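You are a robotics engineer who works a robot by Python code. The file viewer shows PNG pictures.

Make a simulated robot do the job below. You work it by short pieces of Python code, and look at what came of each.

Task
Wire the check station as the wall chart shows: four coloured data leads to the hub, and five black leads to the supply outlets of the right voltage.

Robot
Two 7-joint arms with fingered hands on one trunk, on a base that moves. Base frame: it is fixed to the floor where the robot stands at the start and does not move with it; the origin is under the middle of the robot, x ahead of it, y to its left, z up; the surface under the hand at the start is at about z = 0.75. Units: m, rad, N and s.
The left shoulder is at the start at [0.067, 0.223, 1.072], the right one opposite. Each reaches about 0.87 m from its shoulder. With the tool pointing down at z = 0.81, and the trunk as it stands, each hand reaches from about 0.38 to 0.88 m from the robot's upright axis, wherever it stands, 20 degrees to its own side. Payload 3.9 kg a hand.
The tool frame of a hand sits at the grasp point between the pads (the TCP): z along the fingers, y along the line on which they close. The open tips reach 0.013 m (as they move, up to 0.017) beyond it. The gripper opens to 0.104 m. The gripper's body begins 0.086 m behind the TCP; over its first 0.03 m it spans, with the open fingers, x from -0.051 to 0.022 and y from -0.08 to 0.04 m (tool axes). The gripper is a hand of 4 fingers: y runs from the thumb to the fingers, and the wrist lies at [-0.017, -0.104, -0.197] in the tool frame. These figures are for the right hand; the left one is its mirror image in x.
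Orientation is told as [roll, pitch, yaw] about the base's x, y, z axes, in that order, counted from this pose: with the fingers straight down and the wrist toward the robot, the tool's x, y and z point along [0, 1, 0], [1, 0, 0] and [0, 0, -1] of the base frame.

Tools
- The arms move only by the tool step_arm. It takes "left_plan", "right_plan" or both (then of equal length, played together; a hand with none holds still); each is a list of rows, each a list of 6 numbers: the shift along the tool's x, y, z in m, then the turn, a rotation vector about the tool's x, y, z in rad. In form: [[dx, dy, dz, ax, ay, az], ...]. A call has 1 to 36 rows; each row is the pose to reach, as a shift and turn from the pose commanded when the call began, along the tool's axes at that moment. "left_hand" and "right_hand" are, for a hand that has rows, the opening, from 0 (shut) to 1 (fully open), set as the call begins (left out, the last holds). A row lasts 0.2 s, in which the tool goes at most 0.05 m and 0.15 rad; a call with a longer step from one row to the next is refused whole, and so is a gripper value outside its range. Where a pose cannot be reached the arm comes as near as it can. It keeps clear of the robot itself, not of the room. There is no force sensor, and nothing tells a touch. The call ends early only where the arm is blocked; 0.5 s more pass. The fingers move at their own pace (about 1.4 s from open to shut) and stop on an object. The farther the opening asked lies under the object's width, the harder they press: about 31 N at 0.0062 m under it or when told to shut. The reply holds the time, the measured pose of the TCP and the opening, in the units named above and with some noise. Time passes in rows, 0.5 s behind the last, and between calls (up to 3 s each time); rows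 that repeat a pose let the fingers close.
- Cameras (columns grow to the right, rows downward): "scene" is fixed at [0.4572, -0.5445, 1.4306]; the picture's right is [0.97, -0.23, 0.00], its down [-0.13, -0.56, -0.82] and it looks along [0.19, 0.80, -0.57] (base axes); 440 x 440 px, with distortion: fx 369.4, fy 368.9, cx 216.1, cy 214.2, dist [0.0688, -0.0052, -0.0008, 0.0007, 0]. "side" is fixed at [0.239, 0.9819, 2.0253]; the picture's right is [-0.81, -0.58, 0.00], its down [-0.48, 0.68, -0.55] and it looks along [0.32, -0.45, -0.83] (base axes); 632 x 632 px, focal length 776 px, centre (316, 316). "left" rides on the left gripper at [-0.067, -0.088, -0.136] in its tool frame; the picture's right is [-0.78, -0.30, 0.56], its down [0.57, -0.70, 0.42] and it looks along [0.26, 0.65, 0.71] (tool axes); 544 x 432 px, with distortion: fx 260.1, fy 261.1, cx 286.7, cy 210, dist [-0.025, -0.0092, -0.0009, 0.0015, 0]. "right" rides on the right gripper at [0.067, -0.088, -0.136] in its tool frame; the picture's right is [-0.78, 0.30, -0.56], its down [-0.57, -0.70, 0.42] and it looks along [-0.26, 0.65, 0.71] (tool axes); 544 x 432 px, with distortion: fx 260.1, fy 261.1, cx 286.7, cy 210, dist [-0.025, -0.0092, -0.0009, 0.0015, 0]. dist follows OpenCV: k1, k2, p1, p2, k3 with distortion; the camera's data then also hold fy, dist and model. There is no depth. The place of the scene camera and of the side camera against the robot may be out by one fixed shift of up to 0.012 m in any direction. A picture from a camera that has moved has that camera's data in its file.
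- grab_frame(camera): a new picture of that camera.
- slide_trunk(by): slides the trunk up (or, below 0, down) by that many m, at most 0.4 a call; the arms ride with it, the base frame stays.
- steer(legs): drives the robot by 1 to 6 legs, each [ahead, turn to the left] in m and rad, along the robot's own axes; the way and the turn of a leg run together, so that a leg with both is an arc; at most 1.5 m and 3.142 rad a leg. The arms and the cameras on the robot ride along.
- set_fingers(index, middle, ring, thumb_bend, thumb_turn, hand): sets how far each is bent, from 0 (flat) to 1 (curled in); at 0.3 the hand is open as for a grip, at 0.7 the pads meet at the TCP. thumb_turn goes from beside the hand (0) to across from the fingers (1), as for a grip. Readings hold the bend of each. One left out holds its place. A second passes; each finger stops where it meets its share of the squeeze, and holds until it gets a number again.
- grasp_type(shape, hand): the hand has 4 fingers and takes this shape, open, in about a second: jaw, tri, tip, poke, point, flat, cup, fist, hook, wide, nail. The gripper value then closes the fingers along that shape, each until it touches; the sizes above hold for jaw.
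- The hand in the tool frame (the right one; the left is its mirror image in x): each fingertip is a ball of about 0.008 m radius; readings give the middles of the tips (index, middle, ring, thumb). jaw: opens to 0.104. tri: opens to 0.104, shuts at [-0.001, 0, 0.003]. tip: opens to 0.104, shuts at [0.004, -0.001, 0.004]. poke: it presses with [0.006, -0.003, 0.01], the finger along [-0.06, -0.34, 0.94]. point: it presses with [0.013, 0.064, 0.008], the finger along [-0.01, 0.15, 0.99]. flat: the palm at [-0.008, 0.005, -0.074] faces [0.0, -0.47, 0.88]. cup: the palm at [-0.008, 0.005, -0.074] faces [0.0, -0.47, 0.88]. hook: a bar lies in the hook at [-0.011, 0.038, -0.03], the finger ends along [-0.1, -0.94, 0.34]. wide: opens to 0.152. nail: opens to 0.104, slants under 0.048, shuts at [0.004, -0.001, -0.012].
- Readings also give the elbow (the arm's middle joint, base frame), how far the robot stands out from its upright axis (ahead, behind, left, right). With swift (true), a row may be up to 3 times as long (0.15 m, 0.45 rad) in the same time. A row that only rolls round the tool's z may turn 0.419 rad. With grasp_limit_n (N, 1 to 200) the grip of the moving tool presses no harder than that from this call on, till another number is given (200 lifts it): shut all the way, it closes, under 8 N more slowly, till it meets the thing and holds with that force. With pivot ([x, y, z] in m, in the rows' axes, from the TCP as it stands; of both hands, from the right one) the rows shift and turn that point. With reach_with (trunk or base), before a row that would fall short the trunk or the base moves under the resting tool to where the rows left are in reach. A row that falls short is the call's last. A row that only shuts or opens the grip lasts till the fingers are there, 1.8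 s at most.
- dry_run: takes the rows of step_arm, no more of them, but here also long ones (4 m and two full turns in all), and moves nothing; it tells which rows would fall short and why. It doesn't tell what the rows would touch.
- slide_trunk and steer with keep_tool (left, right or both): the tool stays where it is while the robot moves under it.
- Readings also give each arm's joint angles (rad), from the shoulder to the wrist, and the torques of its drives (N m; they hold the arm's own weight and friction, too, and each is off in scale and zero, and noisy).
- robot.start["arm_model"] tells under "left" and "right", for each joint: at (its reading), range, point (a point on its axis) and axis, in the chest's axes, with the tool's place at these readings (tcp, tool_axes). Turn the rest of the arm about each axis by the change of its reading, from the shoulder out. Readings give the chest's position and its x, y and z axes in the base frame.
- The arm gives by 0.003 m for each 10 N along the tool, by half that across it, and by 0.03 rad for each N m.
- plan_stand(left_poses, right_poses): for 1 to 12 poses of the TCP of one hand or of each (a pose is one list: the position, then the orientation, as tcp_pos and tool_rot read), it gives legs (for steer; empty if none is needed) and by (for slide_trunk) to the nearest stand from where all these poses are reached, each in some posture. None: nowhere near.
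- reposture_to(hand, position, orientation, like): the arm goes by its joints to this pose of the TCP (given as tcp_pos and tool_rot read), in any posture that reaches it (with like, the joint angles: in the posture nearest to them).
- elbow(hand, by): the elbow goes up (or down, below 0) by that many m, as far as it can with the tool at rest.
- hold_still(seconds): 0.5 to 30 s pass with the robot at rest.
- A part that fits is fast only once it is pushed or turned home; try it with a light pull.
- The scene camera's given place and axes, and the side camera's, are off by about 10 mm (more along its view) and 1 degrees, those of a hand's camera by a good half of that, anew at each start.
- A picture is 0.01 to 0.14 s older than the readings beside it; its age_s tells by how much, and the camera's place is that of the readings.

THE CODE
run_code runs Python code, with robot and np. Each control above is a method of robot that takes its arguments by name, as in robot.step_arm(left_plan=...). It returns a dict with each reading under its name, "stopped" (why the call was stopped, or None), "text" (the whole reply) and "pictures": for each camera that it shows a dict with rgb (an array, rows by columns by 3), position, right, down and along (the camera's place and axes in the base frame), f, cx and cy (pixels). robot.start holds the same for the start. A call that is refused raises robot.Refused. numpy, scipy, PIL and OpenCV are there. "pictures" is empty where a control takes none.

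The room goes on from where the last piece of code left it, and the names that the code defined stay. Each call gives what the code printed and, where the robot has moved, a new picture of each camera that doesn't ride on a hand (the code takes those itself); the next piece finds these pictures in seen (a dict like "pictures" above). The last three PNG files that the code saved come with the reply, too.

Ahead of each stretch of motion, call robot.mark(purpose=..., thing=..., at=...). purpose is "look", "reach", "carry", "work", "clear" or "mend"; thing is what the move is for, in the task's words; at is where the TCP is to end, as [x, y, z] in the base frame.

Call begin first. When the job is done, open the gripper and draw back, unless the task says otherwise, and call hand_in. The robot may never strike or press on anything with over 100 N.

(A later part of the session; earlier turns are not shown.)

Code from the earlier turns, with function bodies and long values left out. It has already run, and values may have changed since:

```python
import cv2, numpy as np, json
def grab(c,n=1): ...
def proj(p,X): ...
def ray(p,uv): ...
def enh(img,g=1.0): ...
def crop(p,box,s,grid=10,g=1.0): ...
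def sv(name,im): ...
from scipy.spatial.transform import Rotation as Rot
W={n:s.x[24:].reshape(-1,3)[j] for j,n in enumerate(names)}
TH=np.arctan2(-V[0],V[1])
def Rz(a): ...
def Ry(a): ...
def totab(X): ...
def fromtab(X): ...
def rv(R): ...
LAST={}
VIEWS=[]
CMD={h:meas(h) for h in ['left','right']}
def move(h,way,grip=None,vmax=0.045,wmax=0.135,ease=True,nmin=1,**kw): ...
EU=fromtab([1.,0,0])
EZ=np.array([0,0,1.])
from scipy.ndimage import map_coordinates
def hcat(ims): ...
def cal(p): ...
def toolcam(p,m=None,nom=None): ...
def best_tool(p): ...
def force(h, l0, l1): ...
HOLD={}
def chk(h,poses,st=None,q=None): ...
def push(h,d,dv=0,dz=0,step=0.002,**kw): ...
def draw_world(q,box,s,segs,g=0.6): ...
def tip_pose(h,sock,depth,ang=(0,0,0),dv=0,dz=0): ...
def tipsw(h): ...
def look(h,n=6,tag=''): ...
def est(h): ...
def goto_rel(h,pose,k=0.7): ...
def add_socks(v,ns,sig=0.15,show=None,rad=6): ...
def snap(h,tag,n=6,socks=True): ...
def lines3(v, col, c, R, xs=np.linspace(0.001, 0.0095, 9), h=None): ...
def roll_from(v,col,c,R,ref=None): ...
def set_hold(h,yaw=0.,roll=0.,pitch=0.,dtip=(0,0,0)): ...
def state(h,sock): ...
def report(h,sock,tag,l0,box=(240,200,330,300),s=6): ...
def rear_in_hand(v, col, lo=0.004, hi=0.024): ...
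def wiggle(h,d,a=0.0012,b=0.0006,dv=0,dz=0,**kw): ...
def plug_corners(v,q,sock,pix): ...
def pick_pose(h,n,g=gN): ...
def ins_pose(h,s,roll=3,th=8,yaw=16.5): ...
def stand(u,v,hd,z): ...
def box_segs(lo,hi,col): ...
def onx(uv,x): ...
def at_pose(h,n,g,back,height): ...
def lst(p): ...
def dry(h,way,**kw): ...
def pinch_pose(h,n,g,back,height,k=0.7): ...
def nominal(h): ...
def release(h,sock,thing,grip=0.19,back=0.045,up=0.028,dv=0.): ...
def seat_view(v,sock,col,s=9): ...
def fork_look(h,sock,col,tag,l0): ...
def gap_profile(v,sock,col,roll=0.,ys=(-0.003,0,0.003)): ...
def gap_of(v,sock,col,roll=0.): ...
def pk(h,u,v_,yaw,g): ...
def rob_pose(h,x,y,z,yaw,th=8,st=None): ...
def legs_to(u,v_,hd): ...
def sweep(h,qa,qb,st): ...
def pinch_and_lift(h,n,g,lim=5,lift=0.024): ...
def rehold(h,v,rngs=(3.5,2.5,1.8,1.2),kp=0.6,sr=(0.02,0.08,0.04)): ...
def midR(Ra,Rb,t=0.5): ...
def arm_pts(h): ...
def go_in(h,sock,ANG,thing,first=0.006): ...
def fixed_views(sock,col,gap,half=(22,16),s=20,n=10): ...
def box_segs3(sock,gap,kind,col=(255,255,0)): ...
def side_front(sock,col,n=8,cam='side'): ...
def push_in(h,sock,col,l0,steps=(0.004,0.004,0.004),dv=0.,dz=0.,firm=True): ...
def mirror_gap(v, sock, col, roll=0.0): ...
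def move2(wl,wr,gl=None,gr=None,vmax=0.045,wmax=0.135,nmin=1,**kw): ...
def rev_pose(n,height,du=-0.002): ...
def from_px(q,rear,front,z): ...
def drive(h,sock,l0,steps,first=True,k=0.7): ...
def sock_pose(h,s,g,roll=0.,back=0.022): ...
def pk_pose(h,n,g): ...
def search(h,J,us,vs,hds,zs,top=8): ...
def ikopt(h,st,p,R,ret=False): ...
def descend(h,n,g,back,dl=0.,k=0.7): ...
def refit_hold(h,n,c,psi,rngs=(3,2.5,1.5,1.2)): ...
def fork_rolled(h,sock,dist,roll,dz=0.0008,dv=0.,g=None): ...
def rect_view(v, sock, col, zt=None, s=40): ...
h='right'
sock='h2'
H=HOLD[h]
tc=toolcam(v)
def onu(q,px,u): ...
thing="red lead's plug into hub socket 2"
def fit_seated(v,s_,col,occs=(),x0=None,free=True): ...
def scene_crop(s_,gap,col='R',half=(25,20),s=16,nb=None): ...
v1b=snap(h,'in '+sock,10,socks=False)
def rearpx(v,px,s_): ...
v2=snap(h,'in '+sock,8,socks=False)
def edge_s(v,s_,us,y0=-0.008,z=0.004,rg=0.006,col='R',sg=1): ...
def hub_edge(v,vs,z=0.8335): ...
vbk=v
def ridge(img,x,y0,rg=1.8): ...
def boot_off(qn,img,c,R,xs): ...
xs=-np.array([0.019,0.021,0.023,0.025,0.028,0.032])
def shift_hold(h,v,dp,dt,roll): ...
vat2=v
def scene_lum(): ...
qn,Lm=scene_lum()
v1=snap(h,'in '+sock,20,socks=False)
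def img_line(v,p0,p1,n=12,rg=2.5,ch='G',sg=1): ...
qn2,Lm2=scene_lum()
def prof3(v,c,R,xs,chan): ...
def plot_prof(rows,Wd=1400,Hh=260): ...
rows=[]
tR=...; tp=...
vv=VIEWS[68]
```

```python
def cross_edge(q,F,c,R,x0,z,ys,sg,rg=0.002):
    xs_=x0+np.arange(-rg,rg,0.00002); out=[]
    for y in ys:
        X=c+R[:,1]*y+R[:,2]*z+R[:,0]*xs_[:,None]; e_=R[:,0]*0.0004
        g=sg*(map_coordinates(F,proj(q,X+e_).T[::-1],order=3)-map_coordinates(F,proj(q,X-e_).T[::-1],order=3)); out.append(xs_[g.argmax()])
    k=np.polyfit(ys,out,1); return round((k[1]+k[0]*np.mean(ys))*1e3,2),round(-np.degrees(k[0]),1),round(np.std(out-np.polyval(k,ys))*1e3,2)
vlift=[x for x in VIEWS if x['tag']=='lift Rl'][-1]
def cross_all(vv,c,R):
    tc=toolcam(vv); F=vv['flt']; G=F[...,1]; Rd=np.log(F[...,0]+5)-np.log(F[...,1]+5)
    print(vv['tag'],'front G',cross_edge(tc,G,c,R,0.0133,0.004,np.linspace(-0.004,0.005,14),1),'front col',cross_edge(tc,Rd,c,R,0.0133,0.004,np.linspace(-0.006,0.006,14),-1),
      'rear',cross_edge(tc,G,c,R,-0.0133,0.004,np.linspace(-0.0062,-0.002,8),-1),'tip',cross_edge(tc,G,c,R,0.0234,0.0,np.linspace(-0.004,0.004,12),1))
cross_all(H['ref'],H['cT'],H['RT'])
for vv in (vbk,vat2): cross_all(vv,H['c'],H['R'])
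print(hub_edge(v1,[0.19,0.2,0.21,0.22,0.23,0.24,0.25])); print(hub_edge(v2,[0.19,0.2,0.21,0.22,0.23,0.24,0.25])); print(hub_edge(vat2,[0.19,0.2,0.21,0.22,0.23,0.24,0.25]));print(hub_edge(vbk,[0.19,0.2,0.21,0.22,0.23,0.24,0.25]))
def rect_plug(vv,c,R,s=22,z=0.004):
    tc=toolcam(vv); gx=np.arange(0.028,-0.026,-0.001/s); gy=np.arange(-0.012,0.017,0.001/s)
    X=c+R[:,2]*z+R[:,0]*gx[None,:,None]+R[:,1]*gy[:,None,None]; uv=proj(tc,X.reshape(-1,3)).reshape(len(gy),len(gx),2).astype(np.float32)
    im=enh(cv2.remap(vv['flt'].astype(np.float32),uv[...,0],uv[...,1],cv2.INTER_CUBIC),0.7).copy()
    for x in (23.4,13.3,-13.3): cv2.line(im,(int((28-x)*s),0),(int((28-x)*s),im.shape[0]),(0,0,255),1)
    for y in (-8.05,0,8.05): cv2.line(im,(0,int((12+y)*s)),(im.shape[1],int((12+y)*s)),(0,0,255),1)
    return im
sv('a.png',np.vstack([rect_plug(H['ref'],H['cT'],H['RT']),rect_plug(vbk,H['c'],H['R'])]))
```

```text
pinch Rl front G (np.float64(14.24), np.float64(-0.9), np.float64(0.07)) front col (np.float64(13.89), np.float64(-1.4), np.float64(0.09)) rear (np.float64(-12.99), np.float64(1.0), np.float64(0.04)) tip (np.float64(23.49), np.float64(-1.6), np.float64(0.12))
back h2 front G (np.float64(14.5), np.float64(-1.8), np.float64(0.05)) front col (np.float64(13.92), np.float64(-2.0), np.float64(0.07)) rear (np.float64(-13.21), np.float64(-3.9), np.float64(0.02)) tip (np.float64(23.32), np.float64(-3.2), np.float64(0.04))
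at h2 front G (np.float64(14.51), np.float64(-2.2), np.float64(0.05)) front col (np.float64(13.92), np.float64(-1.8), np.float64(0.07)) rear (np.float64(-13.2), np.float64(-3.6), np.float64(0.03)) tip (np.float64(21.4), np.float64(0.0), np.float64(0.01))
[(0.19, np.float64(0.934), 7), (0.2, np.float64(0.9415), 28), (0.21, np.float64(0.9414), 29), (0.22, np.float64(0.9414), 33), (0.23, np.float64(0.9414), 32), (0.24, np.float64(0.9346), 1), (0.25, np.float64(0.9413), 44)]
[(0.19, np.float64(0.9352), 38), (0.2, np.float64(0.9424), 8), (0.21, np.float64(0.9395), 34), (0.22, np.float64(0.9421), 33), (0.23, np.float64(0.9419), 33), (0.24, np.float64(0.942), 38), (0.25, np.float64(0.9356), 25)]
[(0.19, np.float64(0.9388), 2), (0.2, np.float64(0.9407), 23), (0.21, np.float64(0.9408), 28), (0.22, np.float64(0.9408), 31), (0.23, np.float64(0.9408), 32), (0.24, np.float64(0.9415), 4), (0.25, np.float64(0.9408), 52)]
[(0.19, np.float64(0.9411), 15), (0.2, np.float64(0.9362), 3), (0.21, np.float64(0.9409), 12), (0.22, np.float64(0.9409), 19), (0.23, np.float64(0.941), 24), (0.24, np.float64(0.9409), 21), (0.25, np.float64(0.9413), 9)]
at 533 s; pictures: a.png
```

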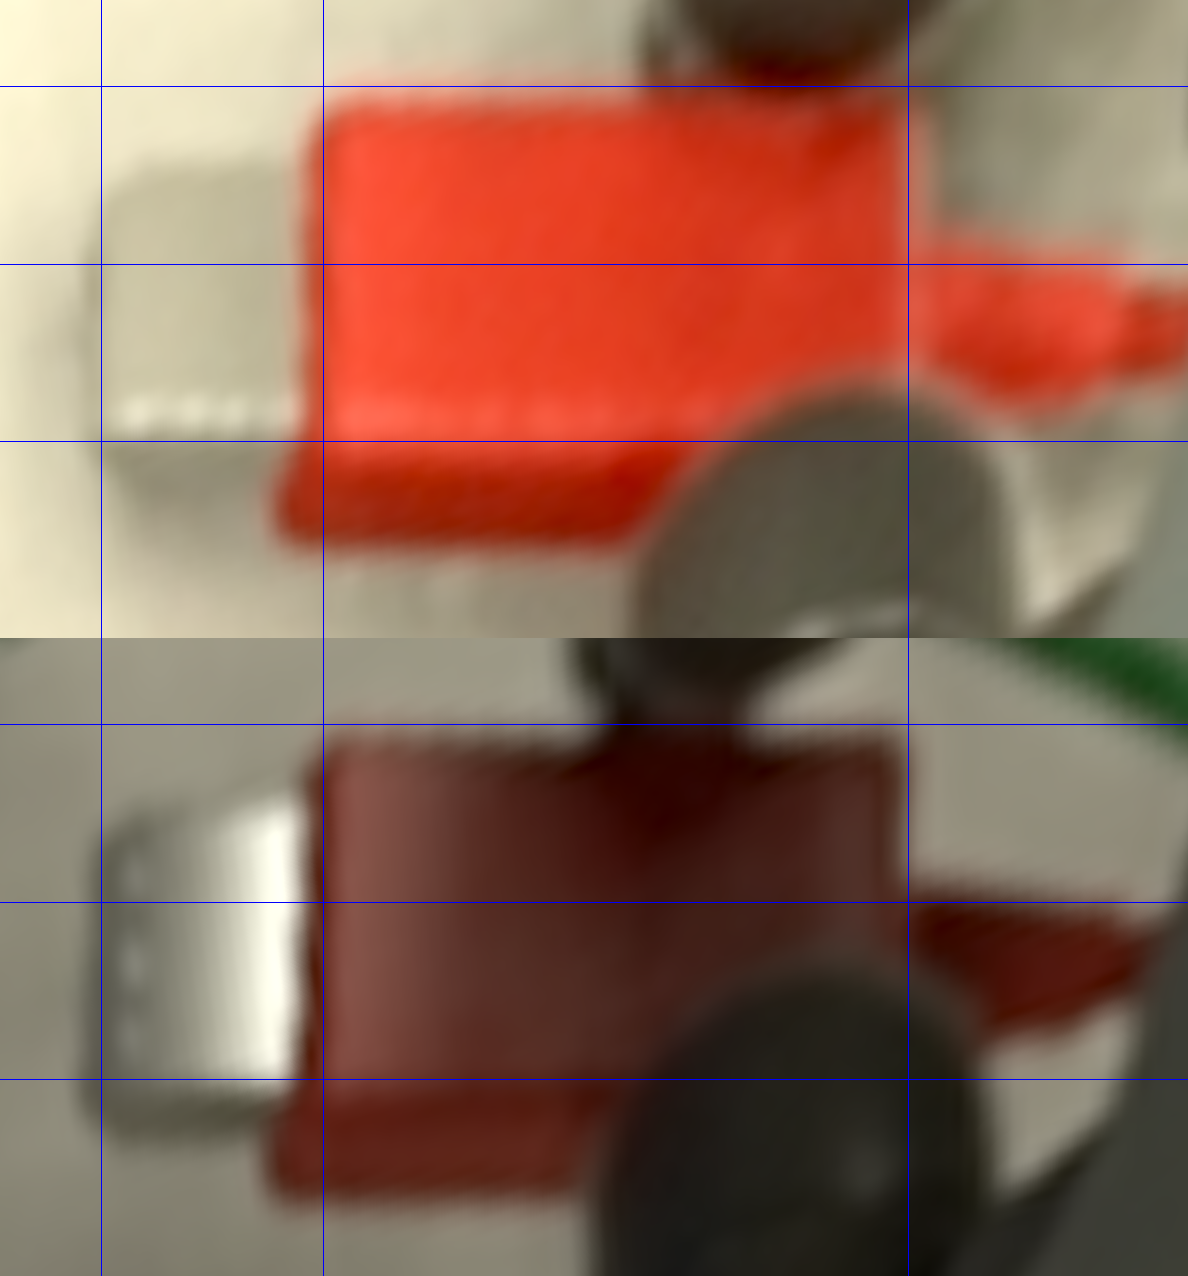

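```python
robot.mark(purpose='mend',thing="red lead's plug, caught low at the mouth of hub socket 2",at=lst(CMD[h][0]-EU*0.009))
p0,Ra=CMD[h]; move(h,[(p0-EU*0.006,Ra),(p0-EU*0.0095+EZ*0.0014,Ra)],vmax=0.005,ease=False)
v=snap(h,'at '+sock,20,socks=False); e=state(h,sock); print(np.round(v['tips'][[0,3]]*1e3,1).tolist()); vat3=v
def line_check(v):
    r_=edge_s(v,sock,[-0.019,-0.020,-0.021,-0.022,-0.023,-0.024,-0.0365,-0.037,-0.038,-0.039],y0=-0.008,rg=0.003); print('red edge',[(a,float(b)) for a,b,c in r_])
    print('green top edge',[(a,float(b)) for a,b,c in edge_s(v,'h3',[-0.019,-0.021,-0.023,-0.025],y0=-0.006,rg=0.003)])
line_check(v); cross_all(v,H['c'],H['R'])
qn,Lm=scene_lum(); tp,tR=est(h); print('boot',[(a,float(b)) for a,b,c in boot_off(qn,Lm,tp+tR@H['c'],tR@H['R'],xs)])
sv('a.png',np.vstack([rect_plug(vat2,H['c'],H['R']),rect_plug(v,H['c'],H['R'])]))
```

```text
right rows 2 t 533.3 tab [0.9065 0.2632 0.788 ] err mm [-0.3  1.1 -1.2] rot err [-0.004 -0.002  0.001] w 0.0063 margin 0.27 chest z 1.1592
   loc at h2 0 socks; off command mm [-0.9  1.1 -1.1] mrad [-5. -2.  1.] px 
   tip depth -4.4 lat 0.00 up 1.47 rpy [-0.2 -0.2  0. ]
[[8.0, 10.0, -11.3], [0.2, -16.2, -12.6]]
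red edge [(-19.0, -8.5), (-20.0, -8.35), (-21.0, -8.45), (-22.0, -8.55), (-23.0, -8.5), (-24.0, -8.6), (-36.5, -8.8), (-37.0, -8.95), (-38.0, -9.15), (-39.0, -9.35)]
green top edge [(-19.0, -6.7), (-21.0, -6.35), (-23.0, -6.3), (-25.0, -6.15)]
at h2 front G (np.float64(13.96), np.float64(-3.3), np.float64(0.04)) front col (np.float64(13.36), np.float64(-3.7), np.float64(0.1)) rear (np.float64(-14.02), np.float64(-3.4), np.float64(0.02)) tip (np.float64(21.45), np.float64(0.2), np.float64(0.05))
boot [(-19, -0.9), (-21, -0.9), (-23, -1.0), (-25, -0.7), (-28, 0.1), (-32, 0.3)]
at 533 s; pictures: scene, side, a.png
```

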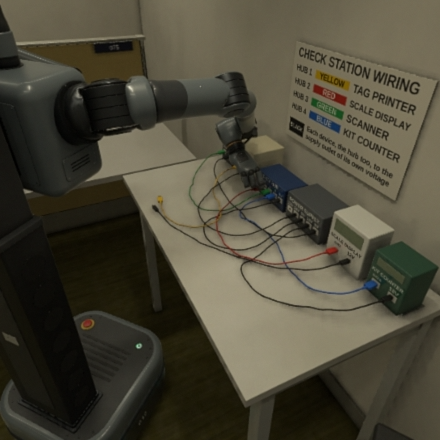

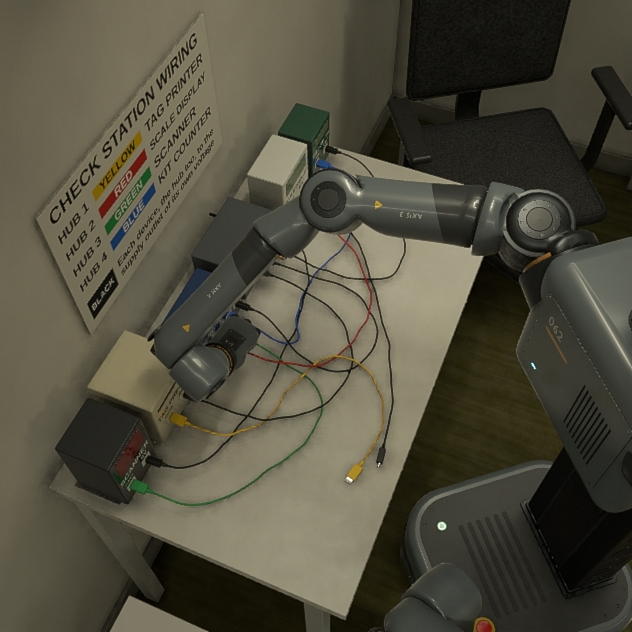

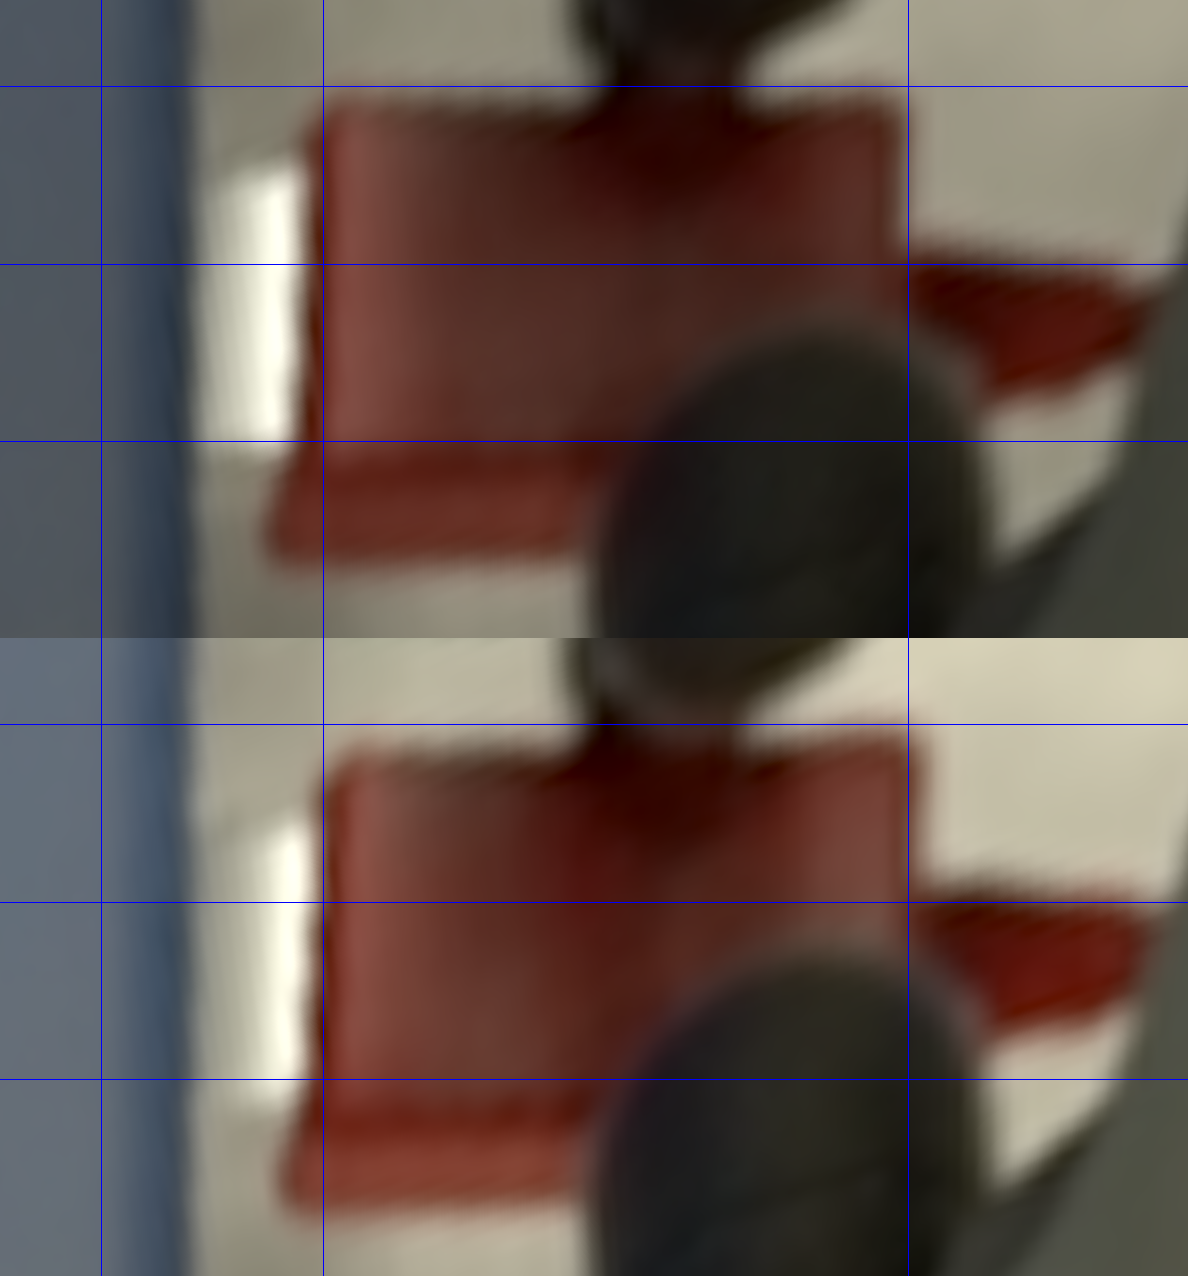

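```python
def nudge_hold(h,dx=0,v0=0,z0=0,yaw=0,pitch=0,x0=-0.006):
    H=HOLD[h]; a=H['c']+H['R']@np.array([x0+dx,v0,z0]); H['R']=H['R']@Rz(np.radians(yaw))@Ry(np.radians(pitch)); H['c']=a-H['R'][:,0]*x0
nudge_hold(h,dx=-0.0005,v0=-0.00023,z0=-0.0004,yaw=0.1,pitch=2.6); e=state(h,sock)
robot.mark(purpose='work',thing=thing,at=lst(CMD[h][0]+EU*0.018))
Pn=goto_rel(h,tip_pose(h,sock,-0.0025,(0,-0.7,0),dz=0.0006,dv=-0.0001),0.9); print(np.round(totab(Pn[0]-CMD[h][0])*1e3,1),np.round(np.degrees(totab(rv(Pn[1]@CMD[h][1].T))),1))
move(h,[Pn],vmax=0.002,wmax=0.03,ease=False)
v=snap(h,'at '+sock,20,socks=False); e=state(h,sock); vat4=v; l0=LAST; line_check(v)
qn,Lm=scene_lum(); tp,tR=est(h); print('boot',[(a,float(b)) for a,b,c in boot_off(qn,Lm,tp+tR@H['c'],tR@H['R'],xs)])
sv('a.png',rect_plug(v,H['c'],H['R']))
```

```text
tip depth -4.9 lat -0.19 up -0.26 rpy [-0.2  2.4  0.1]
[ 2.4  0.3 -0.9] [ 0.2 -3.1 -0.1]
right rows 2 t 534.1 tab [0.9086 0.2646 0.7865] err mm [-0.6  2.3 -1.8] rot err [-0.002  0.001  0.002] w 0.0072 margin 0.29 chest z 1.1592
   loc at h2 0 socks; off command mm [-1.9  2.5 -1.7] mrad [-2.  2.  3.] px 
   tip depth -3.5 lat 1.43 up -0.22 rpy [ 0.1 -0.5  0.1]
red edge [(-19.0, -6.2), (-20.0, -6.3), (-21.0, -6.3), (-22.0, -6.15), (-23.0, -6.1), (-24.0, -5.9), (-36.5, -6.0), (-37.0, -6.05), (-38.0, -6.05), (-39.0, -6.05)]
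green top edge [(-19.0, -5.85), (-21.0, -5.55), (-23.0, -5.4), (-25.0, -5.2)]
boot [(-19, -0.0), (-21, -0.2), (-23, -0.5), (-25, -0.5), (-28, -0.3), (-32, -0.1)]
at 534 s; pictures: scene, side, a.png
```

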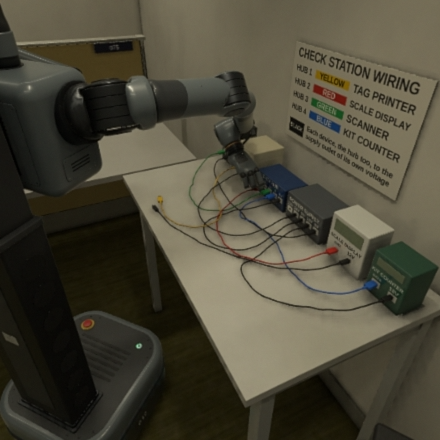

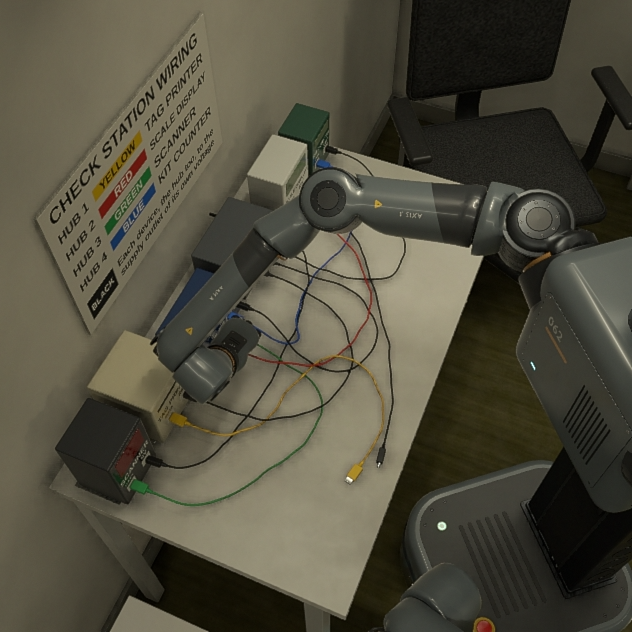

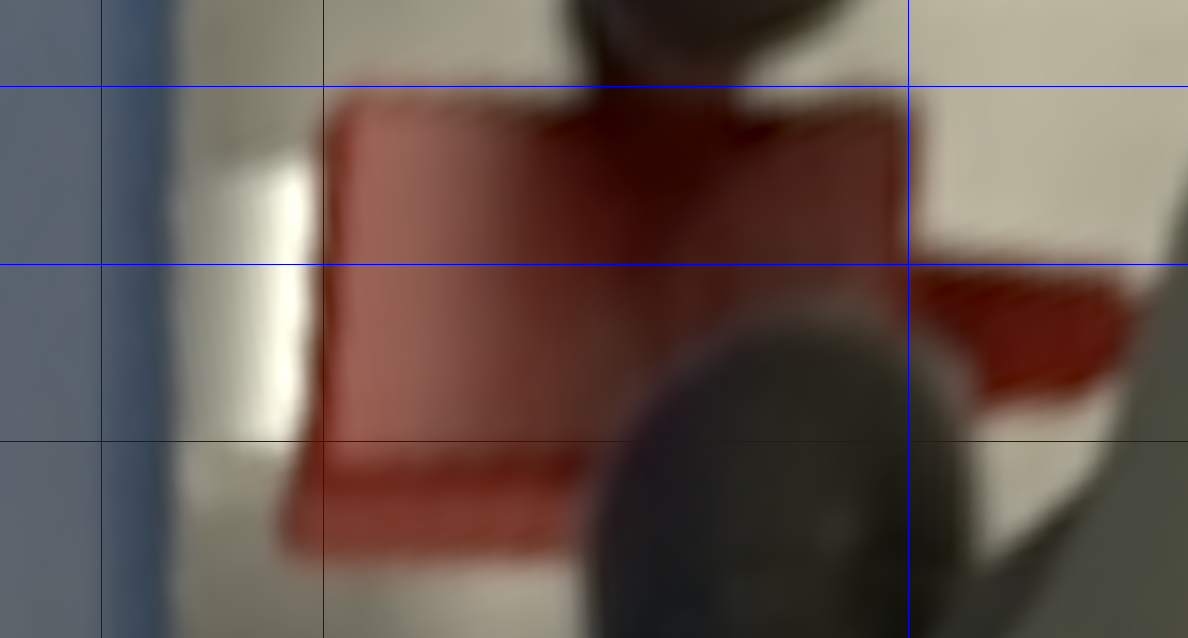

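```python
push(h,0.0025,dv=-0.0006,dz=0.0003,step=0.0013)
v=snap(h,'at '+sock,12,socks=False); e=state(h,sock); line_check(v); vat5=v; print('F',force(h,l0,LAST))
gref=np.mean([b for a,b,c in edge_s(v,'h3',[-0.019,-0.021,-0.023],y0=-0.006,rg=0.003)]); rs_=np.mean([b for a,b,c in edge_s(v,sock,[-0.018,-0.019,-0.020],y0=-0.008,rg=0.003)])
s_now=(rs_+7.55)-(gref+6.3); print('s',s_now)
if -1.6<s_now<0.3 and e[2]>-0.0001:
    push(h,0.0045,step=0.0023); v1=snap(h,'in '+sock,12,socks=False); print('   F',force(h,l0,LAST),'tips tool',np.round(v1['tips'][[0,3]]*1e3,1).tolist()); e=state(h,sock)
    sv('a.png',np.vstack([rect_plug(v,H['c'],H['R']),rect_plug(v1,H['c'],H['R'])]))
```

```text
right rows 2 t 534.8 tab [0.9111 0.2649 0.7876] err mm [-0.6  3.1 -1. ] rot err [-0.002  0.001  0.002] w 0.0072 margin 0.29 chest z 1.1592
   loc at h2 0 socks; off command mm [-1.1  2.6 -1.6] mrad [-2.  0.  2.] px 
   tip depth -0.3 lat 0.89 up 0.27 rpy [ 0.1 -0.6  0.1]
red edge [(-19.0, -7.05), (-20.0, -7.0), (-21.0, -6.85), (-22.0, -6.75), (-23.0, -6.7), (-24.0, -8.75), (-36.5, -6.8), (-37.0, -6.6), (-38.0, -6.55), (-39.0, -11.0)]
green top edge [(-19.0, -5.75), (-21.0, -5.6), (-23.0, -5.9), (-25.0, -9.0)]
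F [ 0.6 -0.1  0.5]
s -0.06666666666666643
right rows 2 t 535.7 tab [0.9128 0.262  0.7875] err mm [-3.4  0.3 -1.1] rot err [0.001 0.007 0.003] w 0.0078 margin 0.29 chest z 1.1586
   loc in h2 0 socks; off command mm [-3.7  0.8 -1.5] mrad [-2.  6.  3.] px 
   F [-5.7  0.3  1.3] tips tool [[8.0, 10.0, -11.3], [0.3, -16.4, -12.8]]
   tip depth 1.6 lat -0.85 up 0.14 rpy [ 0.1 -0.3  0.1]
at 536 s; pictures: scene, side, a.png
```

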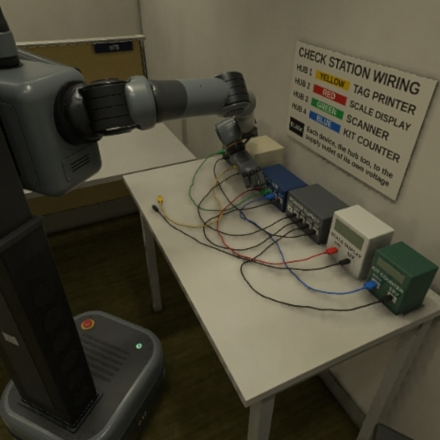

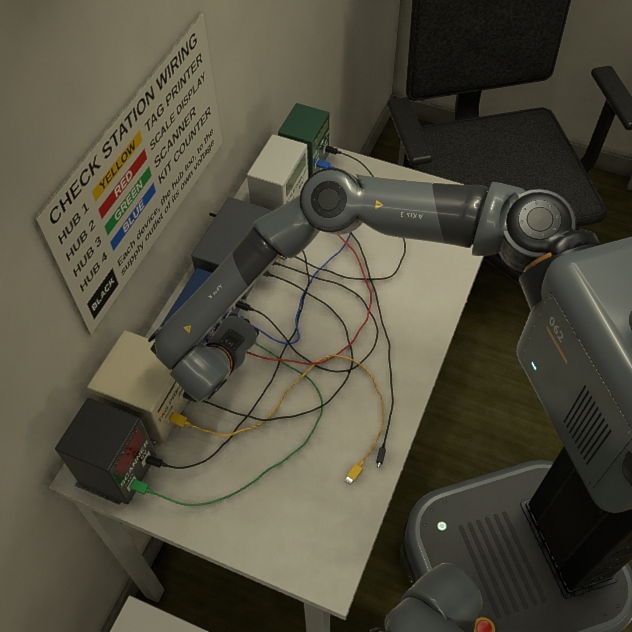

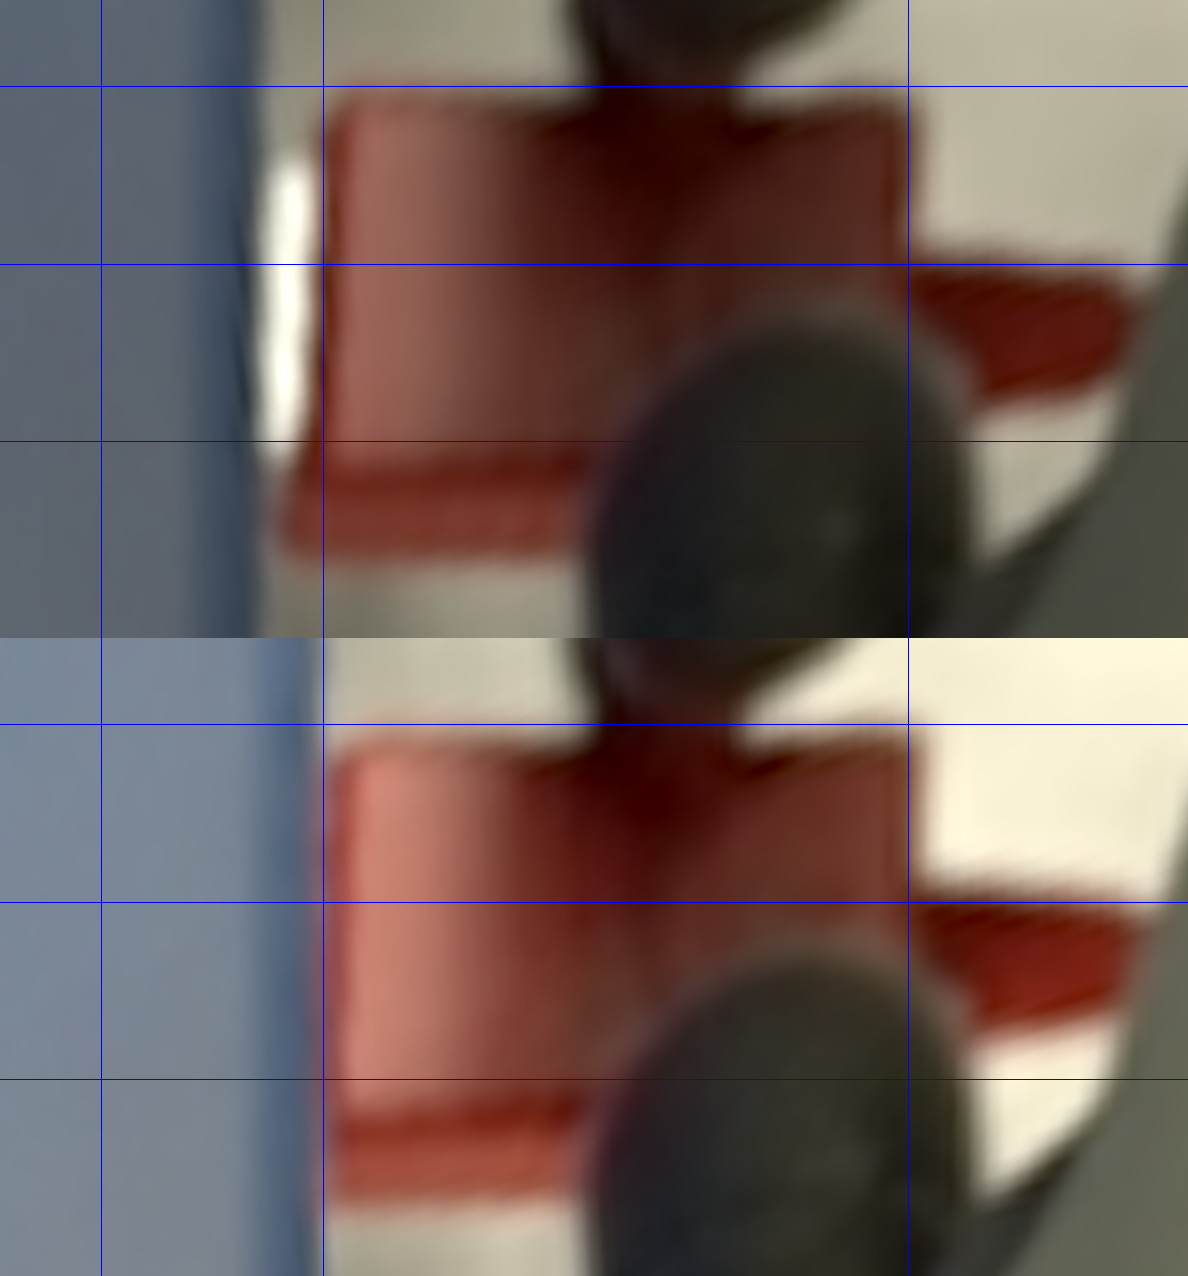

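```python
def rear_of(v,z=0.004):
    Cc=img_line(v,(307,255.5),(307,260),6,sg=-1,rg=4).mean(0); return np.round(Cc,2),rearpx(v,Cc,sock), np.median([x[1] for x in hub_edge(v,[0.2,0.205,0.21,0.215,0.22,0.225,0.23])])
vprev=VIEWS[295]; print(vprev['tag'],rear_of(vprev)); print('at',rear_of(vat5)); print('now',rear_of(v1),np.round((tipsw(h)-totab(W[sock]))*1e3,1).tolist())
push(h,0.0025,dv=0.0004,dz=0.0002,step=0.0013); v2=snap(h,'in '+sock,12,socks=False); print('   F',force(h,l0,LAST),'tips tool',np.round(v2['tips'][[0,3]]*1e3,1).tolist()); e=state(h,sock); print('now',rear_of(v2))
sv('a.png',np.vstack([rect_plug(v1,H['c'],H['R']),rect_plug(v2,H['c'],H['R'])]))
```

```text
in h2 (array([306.97, 257.75]), array([-35.8,  -5.3,   4. ]), np.float64(0.9415))
at (array([306.62, 257.75]), array([-37.5,  -3.8,   4. ]), np.float64(0.9413))
now (array([306.85, 257.75]), array([-35.8,  -5.7,   4. ]), np.float64(0.9416)) [[-24.9, -12.0, 11.7], [-27.8, 14.8, 6.3]]
right rows 2 t 536.4 tab [0.9134 0.2632 0.7878] err mm [-5.3  1.1 -1. ] rot err [-0.001  0.007  0.003] w 0.0064 margin 0.29 chest z 1.1593
   loc in h2 0 socks; off command mm [-5.3  0.9 -0.3] mrad [-2.  6.  4.] px 
   F [-9.3 -1.1  2.5] tips tool [[8.0, 10.0, -11.3], [-0.2, -14.5, -13.0]]
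   tip depth 2.5 lat -0.37 up 1.52 rpy [ 0.1 -0.3  0.2]
now (array([307.27, 257.75]), array([-35.8,  -6.6,   4. ]), np.float64(0.9418))
at 536 s; pictures: scene, side, a.png
```

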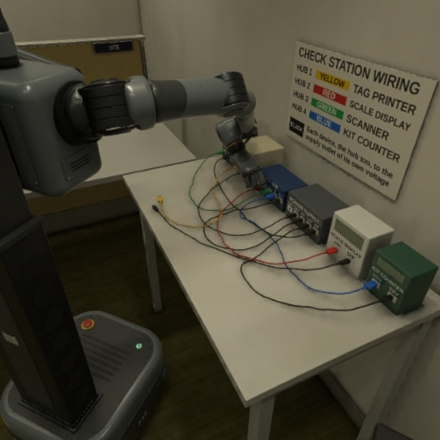

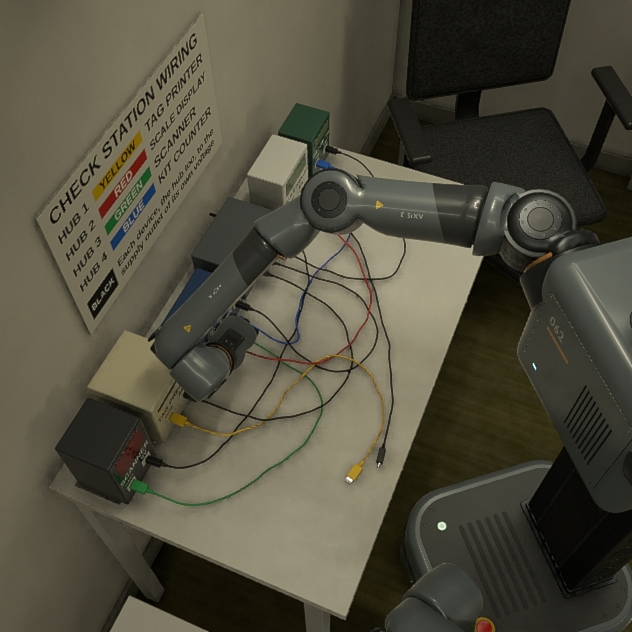

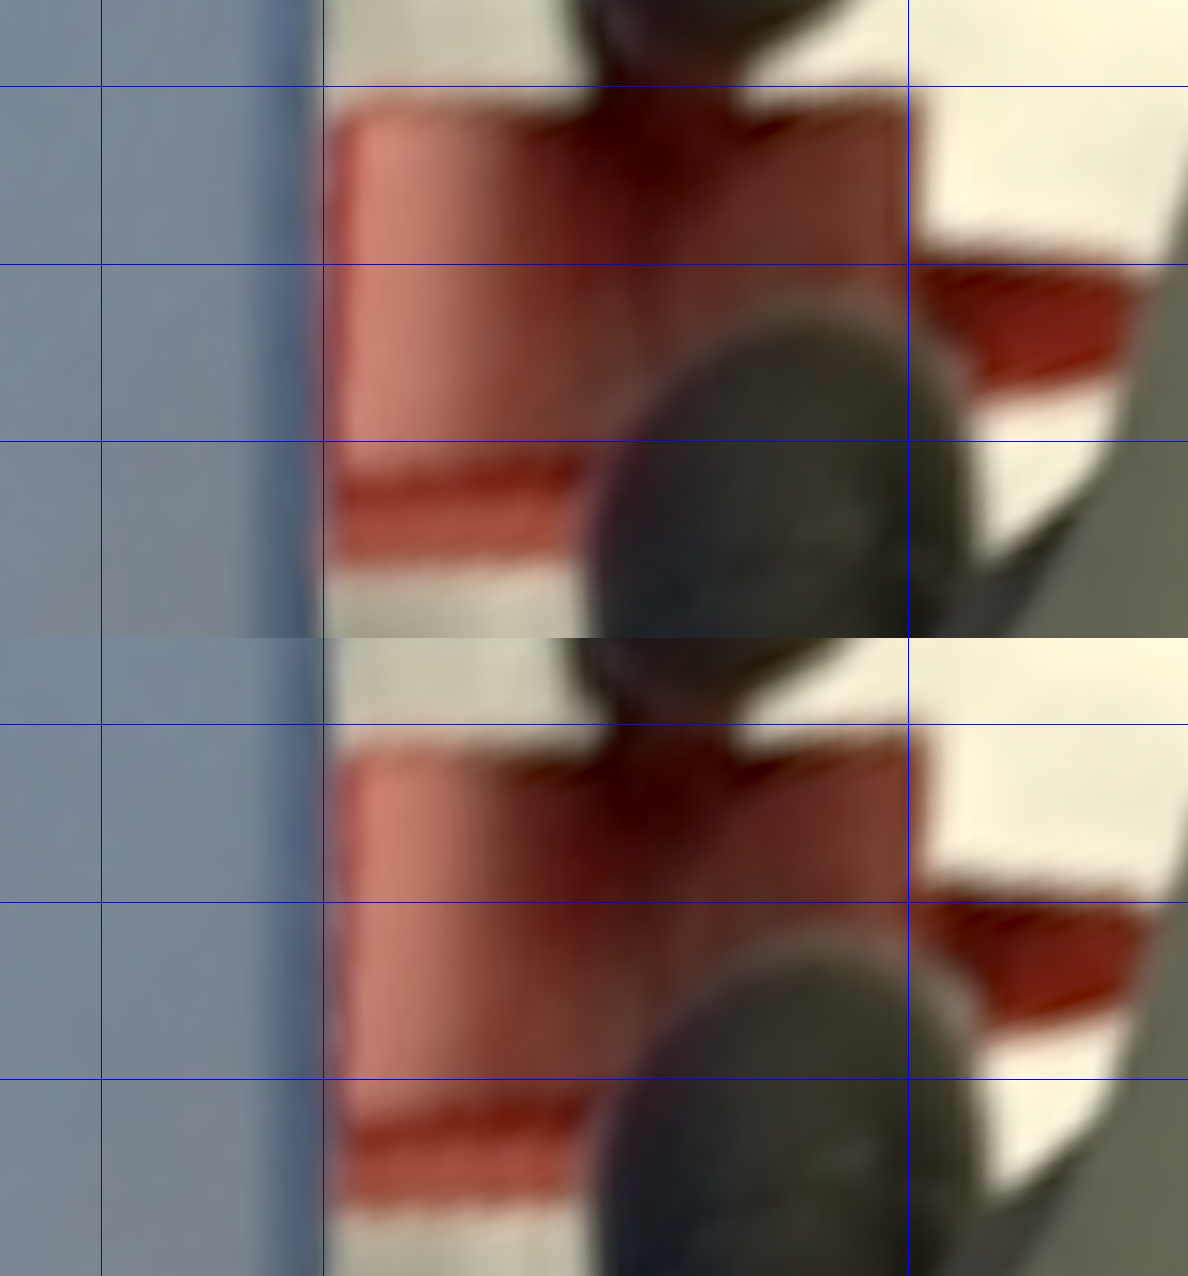

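```python
def look_pose(yaw,pt):
    R=Rz(TH+np.radians(yaw))@H['R'].T; return fromtab(pt)-R@H['c'],R
for yw in (-15,-20,-25,-30):
    P_=look_pose(yw,[0.855,0.268,0.797]); print(yw,chk(h,[P_]),'cam',np.round(totab(P_[0]+P_[1]@tc['position']),3),'wrist',np.round(totab(P_[0]+P_[1]@np.array([-0.017,-0.104,-0.197])),3))
P_=look_pose(-25,[0.855,0.268,0.797]); p0,Ra=CMD[h]
way=[(p0-EU*0.02,Ra),P_]; dry(h,way,vmax=0.02,wmax=0.1)
print(proj(qn,fromtab([0.87,0.262,0.797])))
sv('a.png',crop(qn,(230,165,280,205),20,5,0.6))
```

```text
-15 [0.24] cam [0.926 0.36  0.928] wrist [0.845 0.42  0.957]
-20 [0.22] cam [0.934 0.353 0.928] wrist [0.858 0.42  0.957]
-25 [0.2] cam [0.941 0.346 0.928] wrist [0.871 0.419 0.957]
-30 [0.19] cam [0.948 0.338 0.928] wrist [0.884 0.417 0.957]
dry: every row is in reach | right fingertips at the last pose, as now bent (base frame): [[0.766, 0.444, 0.807], [0.745, 0.474, 0.844], [0.728, 0.484, 0.846], [0.768, 0.47, 0.802]]
[[246.90415718 189.45082764]]
at 536 s; pictures: scene, side, a.png
```

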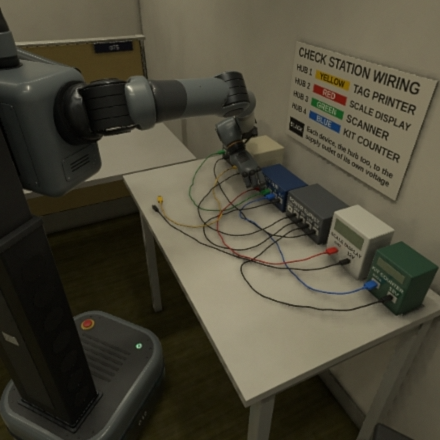

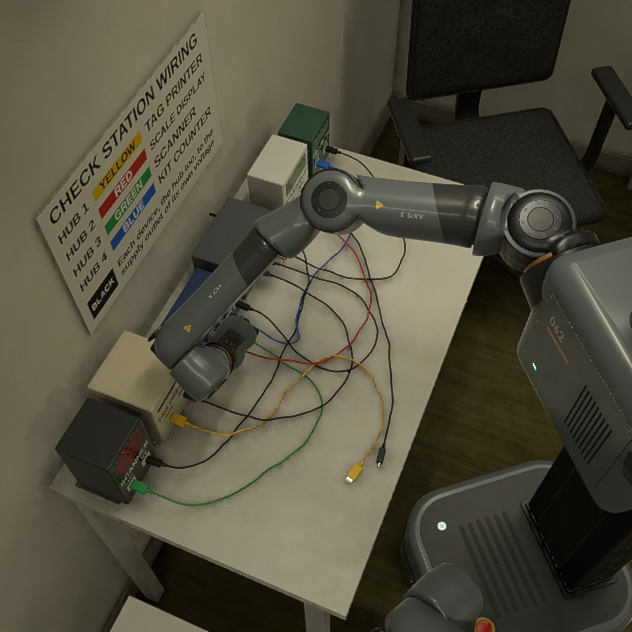

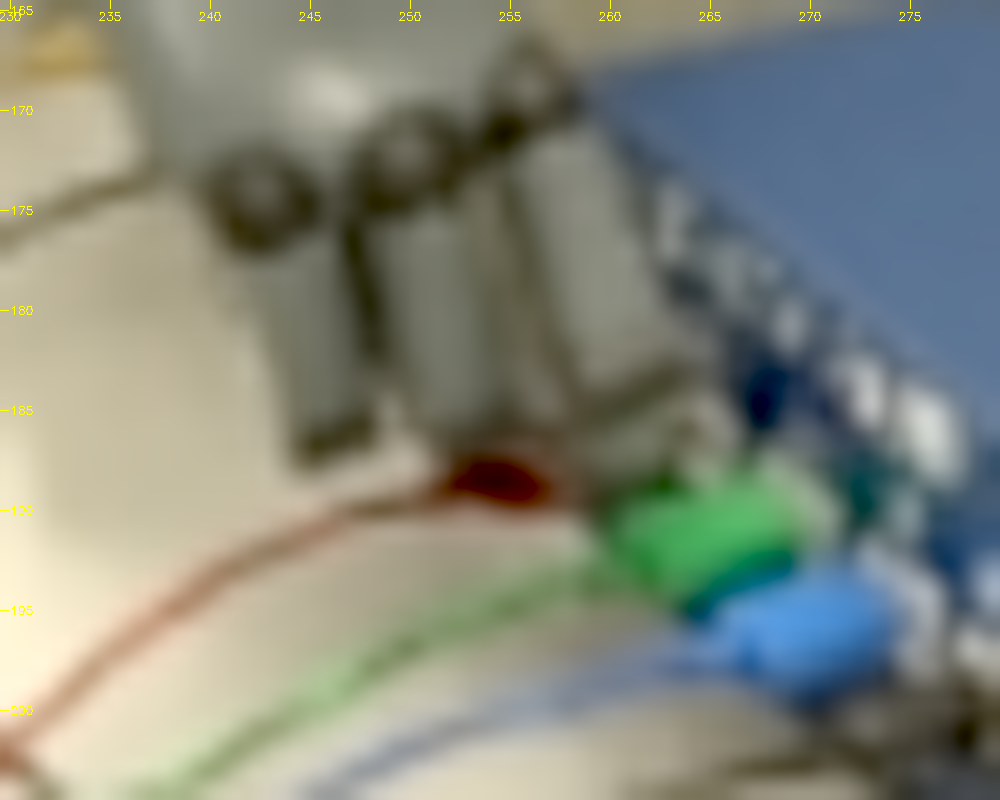

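```python
for i in range(285,len(VIEWS)):
    V_=VIEWS[i]
    if V_.get('hand')!='right' or 'd' not in V_: continue
    tp,tR=best_tool(V_); T=totab(tp+V_['tips'][[0,3]]@tR.T-W[sock])*1e3
    g=[b for a,b,c in edge_s(V_,'h3',[-0.019,-0.021,-0.022],y0=-0.006,rg=0.003)]; b_=[b for a,b,c in edge_s(V_,'h4',[-0.021,-0.022,-0.023],y0=0.008,z=-0.004,rg=0.004,sg=-1)]
    print(i,V_['tag'],force(h,vat2['log'],V_['log']),'off',np.round(totab(tp-V_['cmd'][0])*1e3,1),'index',np.round(T[0],1),'green',np.round(np.median(g),2),'blue',np.round(np.median(b_),2))
tc=toolcam(v2); tp,tR=best_tool(v2)
for px in ((296.5,213),(291,222),(301,203)):
    d=np.ravel(ray(tc,np.array(px,float)))
    for x in (0.014,0.017):
        P=tc['position']+(x-tc['position'][0])/d[0]*d; print(px,x,np.round(P*1e3,1),np.round(totab(tp+tR@P-W[sock])*1e3,1))
sv('a.png',hcat([crop(vv,(270,180,325,255),8,10,0.9) for vv in (vat2,vat4,v2)]))
```

```text
285 lift Rl [ 4.2  1.6 -0.1] off [-0.5  0.2 -1.5] index [-258.9  117.7   -4.2] green -3.05 blue 4.0
286 before h2 [ 1.7  0.8 -0.1] off [-1.3 -0.5 -2. ] index [-92.7 -12.3  10.6] green -6.4 blue 9.3
287 at h2 [-0.1  0.4 -0.1] off [-1.2  1.2 -1. ] index [-35.8 -10.4  10.1] green -6.1 blue 8.95
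288 in h2 [-3.3  0.1 -0.2] off [-2.4  1.9 -1.4] index [-27.1 -11.2   9.7] green -5.3 blue 9.7
289 in h2 [-3.3  0.1 -0.2] off [-2.4  1.9 -1.4] index [-27.1 -11.2   9.7] green -5.3 blue 9.7
290 in h2 [-6.9 -0.2  0.9] off [-4.6  1.9 -1.2] index [-26.3 -11.5  10.2] green -5.35 blue 10.15
291 back h2 [1.5 0.8 0.5] off [-1.5  1.4 -1.2] index [-56.2 -12.1  10.2] green -6.3 blue 9.0
293 at h2 [0. 0. 0.] off [-2.2  1.4 -0.6] index [-32.7 -11.4  12.1] green -6.75 blue 8.15
294 in h2 [-6.1  0.1  0.5] off [-3.8  1.5 -0.5] index [-25.2 -11.6  12.2] green -7.4 blue 8.05
295 in h2 [-6.1  0.1  0.5] off [-3.8  1.5 -0.5] index [-25.2 -11.6  12.2] green -7.4 blue 8.0
296 at h2 [1.  0.2 0.2] off [-0.9  1.1 -1.1] index [-30.9 -11.3  12.6] green -6.35 blue 8.55
297 at h2 [0.1 0.2 0.1] off [-1.9  2.5 -1.7] index [-30.1  -9.7  11.2] green -5.8 blue 9.5
298 at h2 [0.8 0.1 0.6] off [-1.1  2.6 -1.6] index [-26.9 -10.2  11.7] green -5.75 blue 9.55
299 in h2 [-5.6  0.5  1.5] off [-3.7  0.8 -1.5] index [-24.9 -12.   11.7] green -6.15 blue 9.2
300 in h2 [-9.2 -0.9  2.6] off [-5.3  0.9 -0.3] index [-24.  -11.5  13.1] green -6.5 blue 8.65
(296.5, 213) 0.014 [14.  31.  -9.3] [-21.6 -33.1  16.6]
(296.5, 213) 0.017 [ 17.   24.5 -16.3] [-19.2 -25.6  22.8]
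(291, 222) 0.014 [14.  24.2 -5.7] [-19.5 -27.3  11.9]
(291, 222) 0.017 [ 17.   18.  -12.8] [-17.2 -20.1  18.4]
(301, 203) 0.014 [ 14.   40.6 -10.7] [-23.7 -42.1  19.6]
(301, 203) 0.017 [ 17.   33.6 -17.6] [-21.2 -34.1  25.7]
at 536 s; pictures: a.png
```

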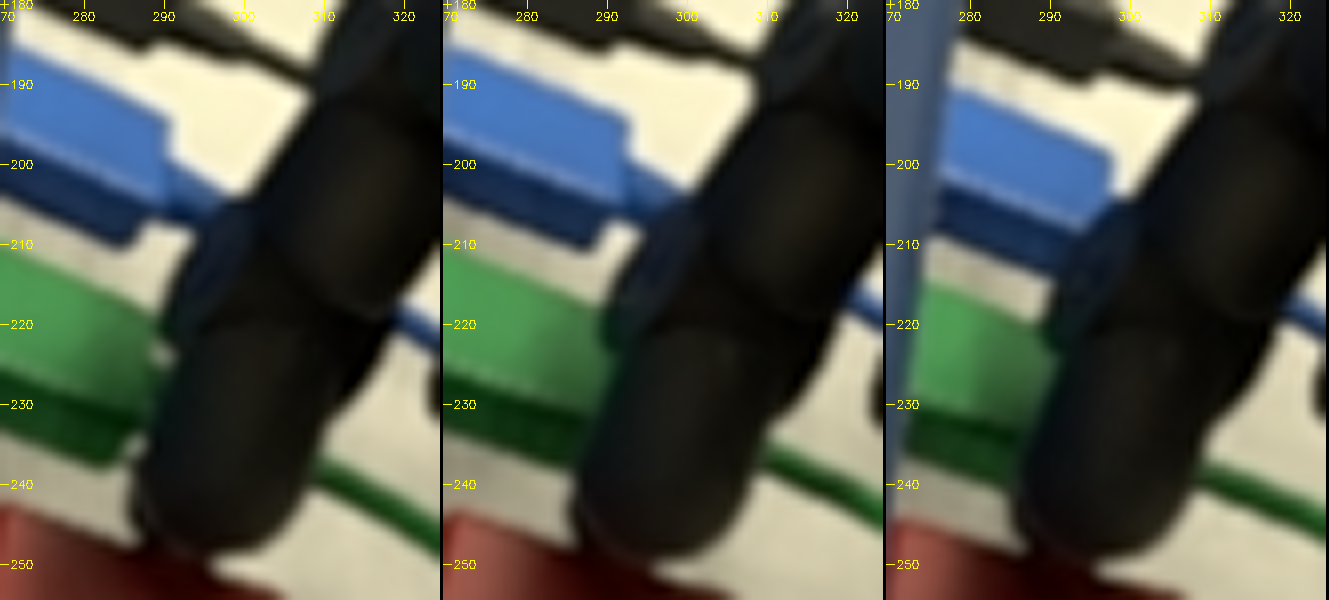

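```python
robot.mark(purpose='look',thing="tip of the red lead's plug, which missed hub socket 2",at=lst(P_[0]))
r=move(h,way,vmax=0.02,wmax=0.1); print(r['stopped'])
v=snap(h,'turned '+sock,20); vturn=v; print(np.round(v['tips'][[0,3]]*1e3,1).tolist()); cross_all(v,H['c'],H['R'])
pn=grab('scene',60); qn=cal(dict(pn,cam='scene',hand=None)); tp,tR=est(h); c=tp+tR@H['c']; R=tR@H['R']
def plug_wire(c,R,col=(255,255,0)):
    out=[]
    for (x0,x1,w,t) in ((-0.0133,0.0133,0.00805,0.004),(0.0133,0.0234,0.006,0.00225)):
        P=[c+R@np.array([x,y,z]) for x in (x0,x1) for y in (-w,w) for z in (-t,t)]; out+=[(P[i],P[j],col) for i in range(8) for j in range(i) if bin(i^j).count('1')==1]
    return out
u_=proj(qn,c)[0].astype(int); bx=(u_[0]-14,u_[1]-10,u_[0]+16,u_[1]+10)
sv('a.png',np.vstack([crop(qn,bx,36,5,0.6),draw_world(qn,bx,36,plug_wire(c,R))])); sv('b.png',np.vstack([rect_plug(vat5,H['c'],H['R']),rect_plug(v,H['c'],H['R'])]))
sv('c.png',cv2.resize(v['rgb'],None,fx=2,fy=2,interpolation=cv2.INTER_CUBIC))
```

```text
right rows 7 t 538.3 tab [0.8472 0.2677 0.7938] err mm [-0.9 -0.4 -0.3] rot err [-0.01   0.001  0.003] w 0.0075 margin 0.14 chest z 1.1586
None
   loc turned h2 0 socks; off command mm [-0.6 -0.1 -0.6] mrad [-9.  1.  3.] px 
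[[8.0, 10.0, -11.3], [1.5, -16.1, -12.7]]
turned h2 front G (np.float64(13.6), np.float64(-4.7), np.float64(0.05)) front col (np.float64(13.15), np.float64(-2.5), np.float64(0.16)) rear (np.float64(-14.09), np.float64(-6.2), np.float64(0.05)) tip (np.float64(22.51), np.float64(-3.0), np.float64(0.13))
at 538 s; pictures: scene, side, a.png, b.png, c.png
```

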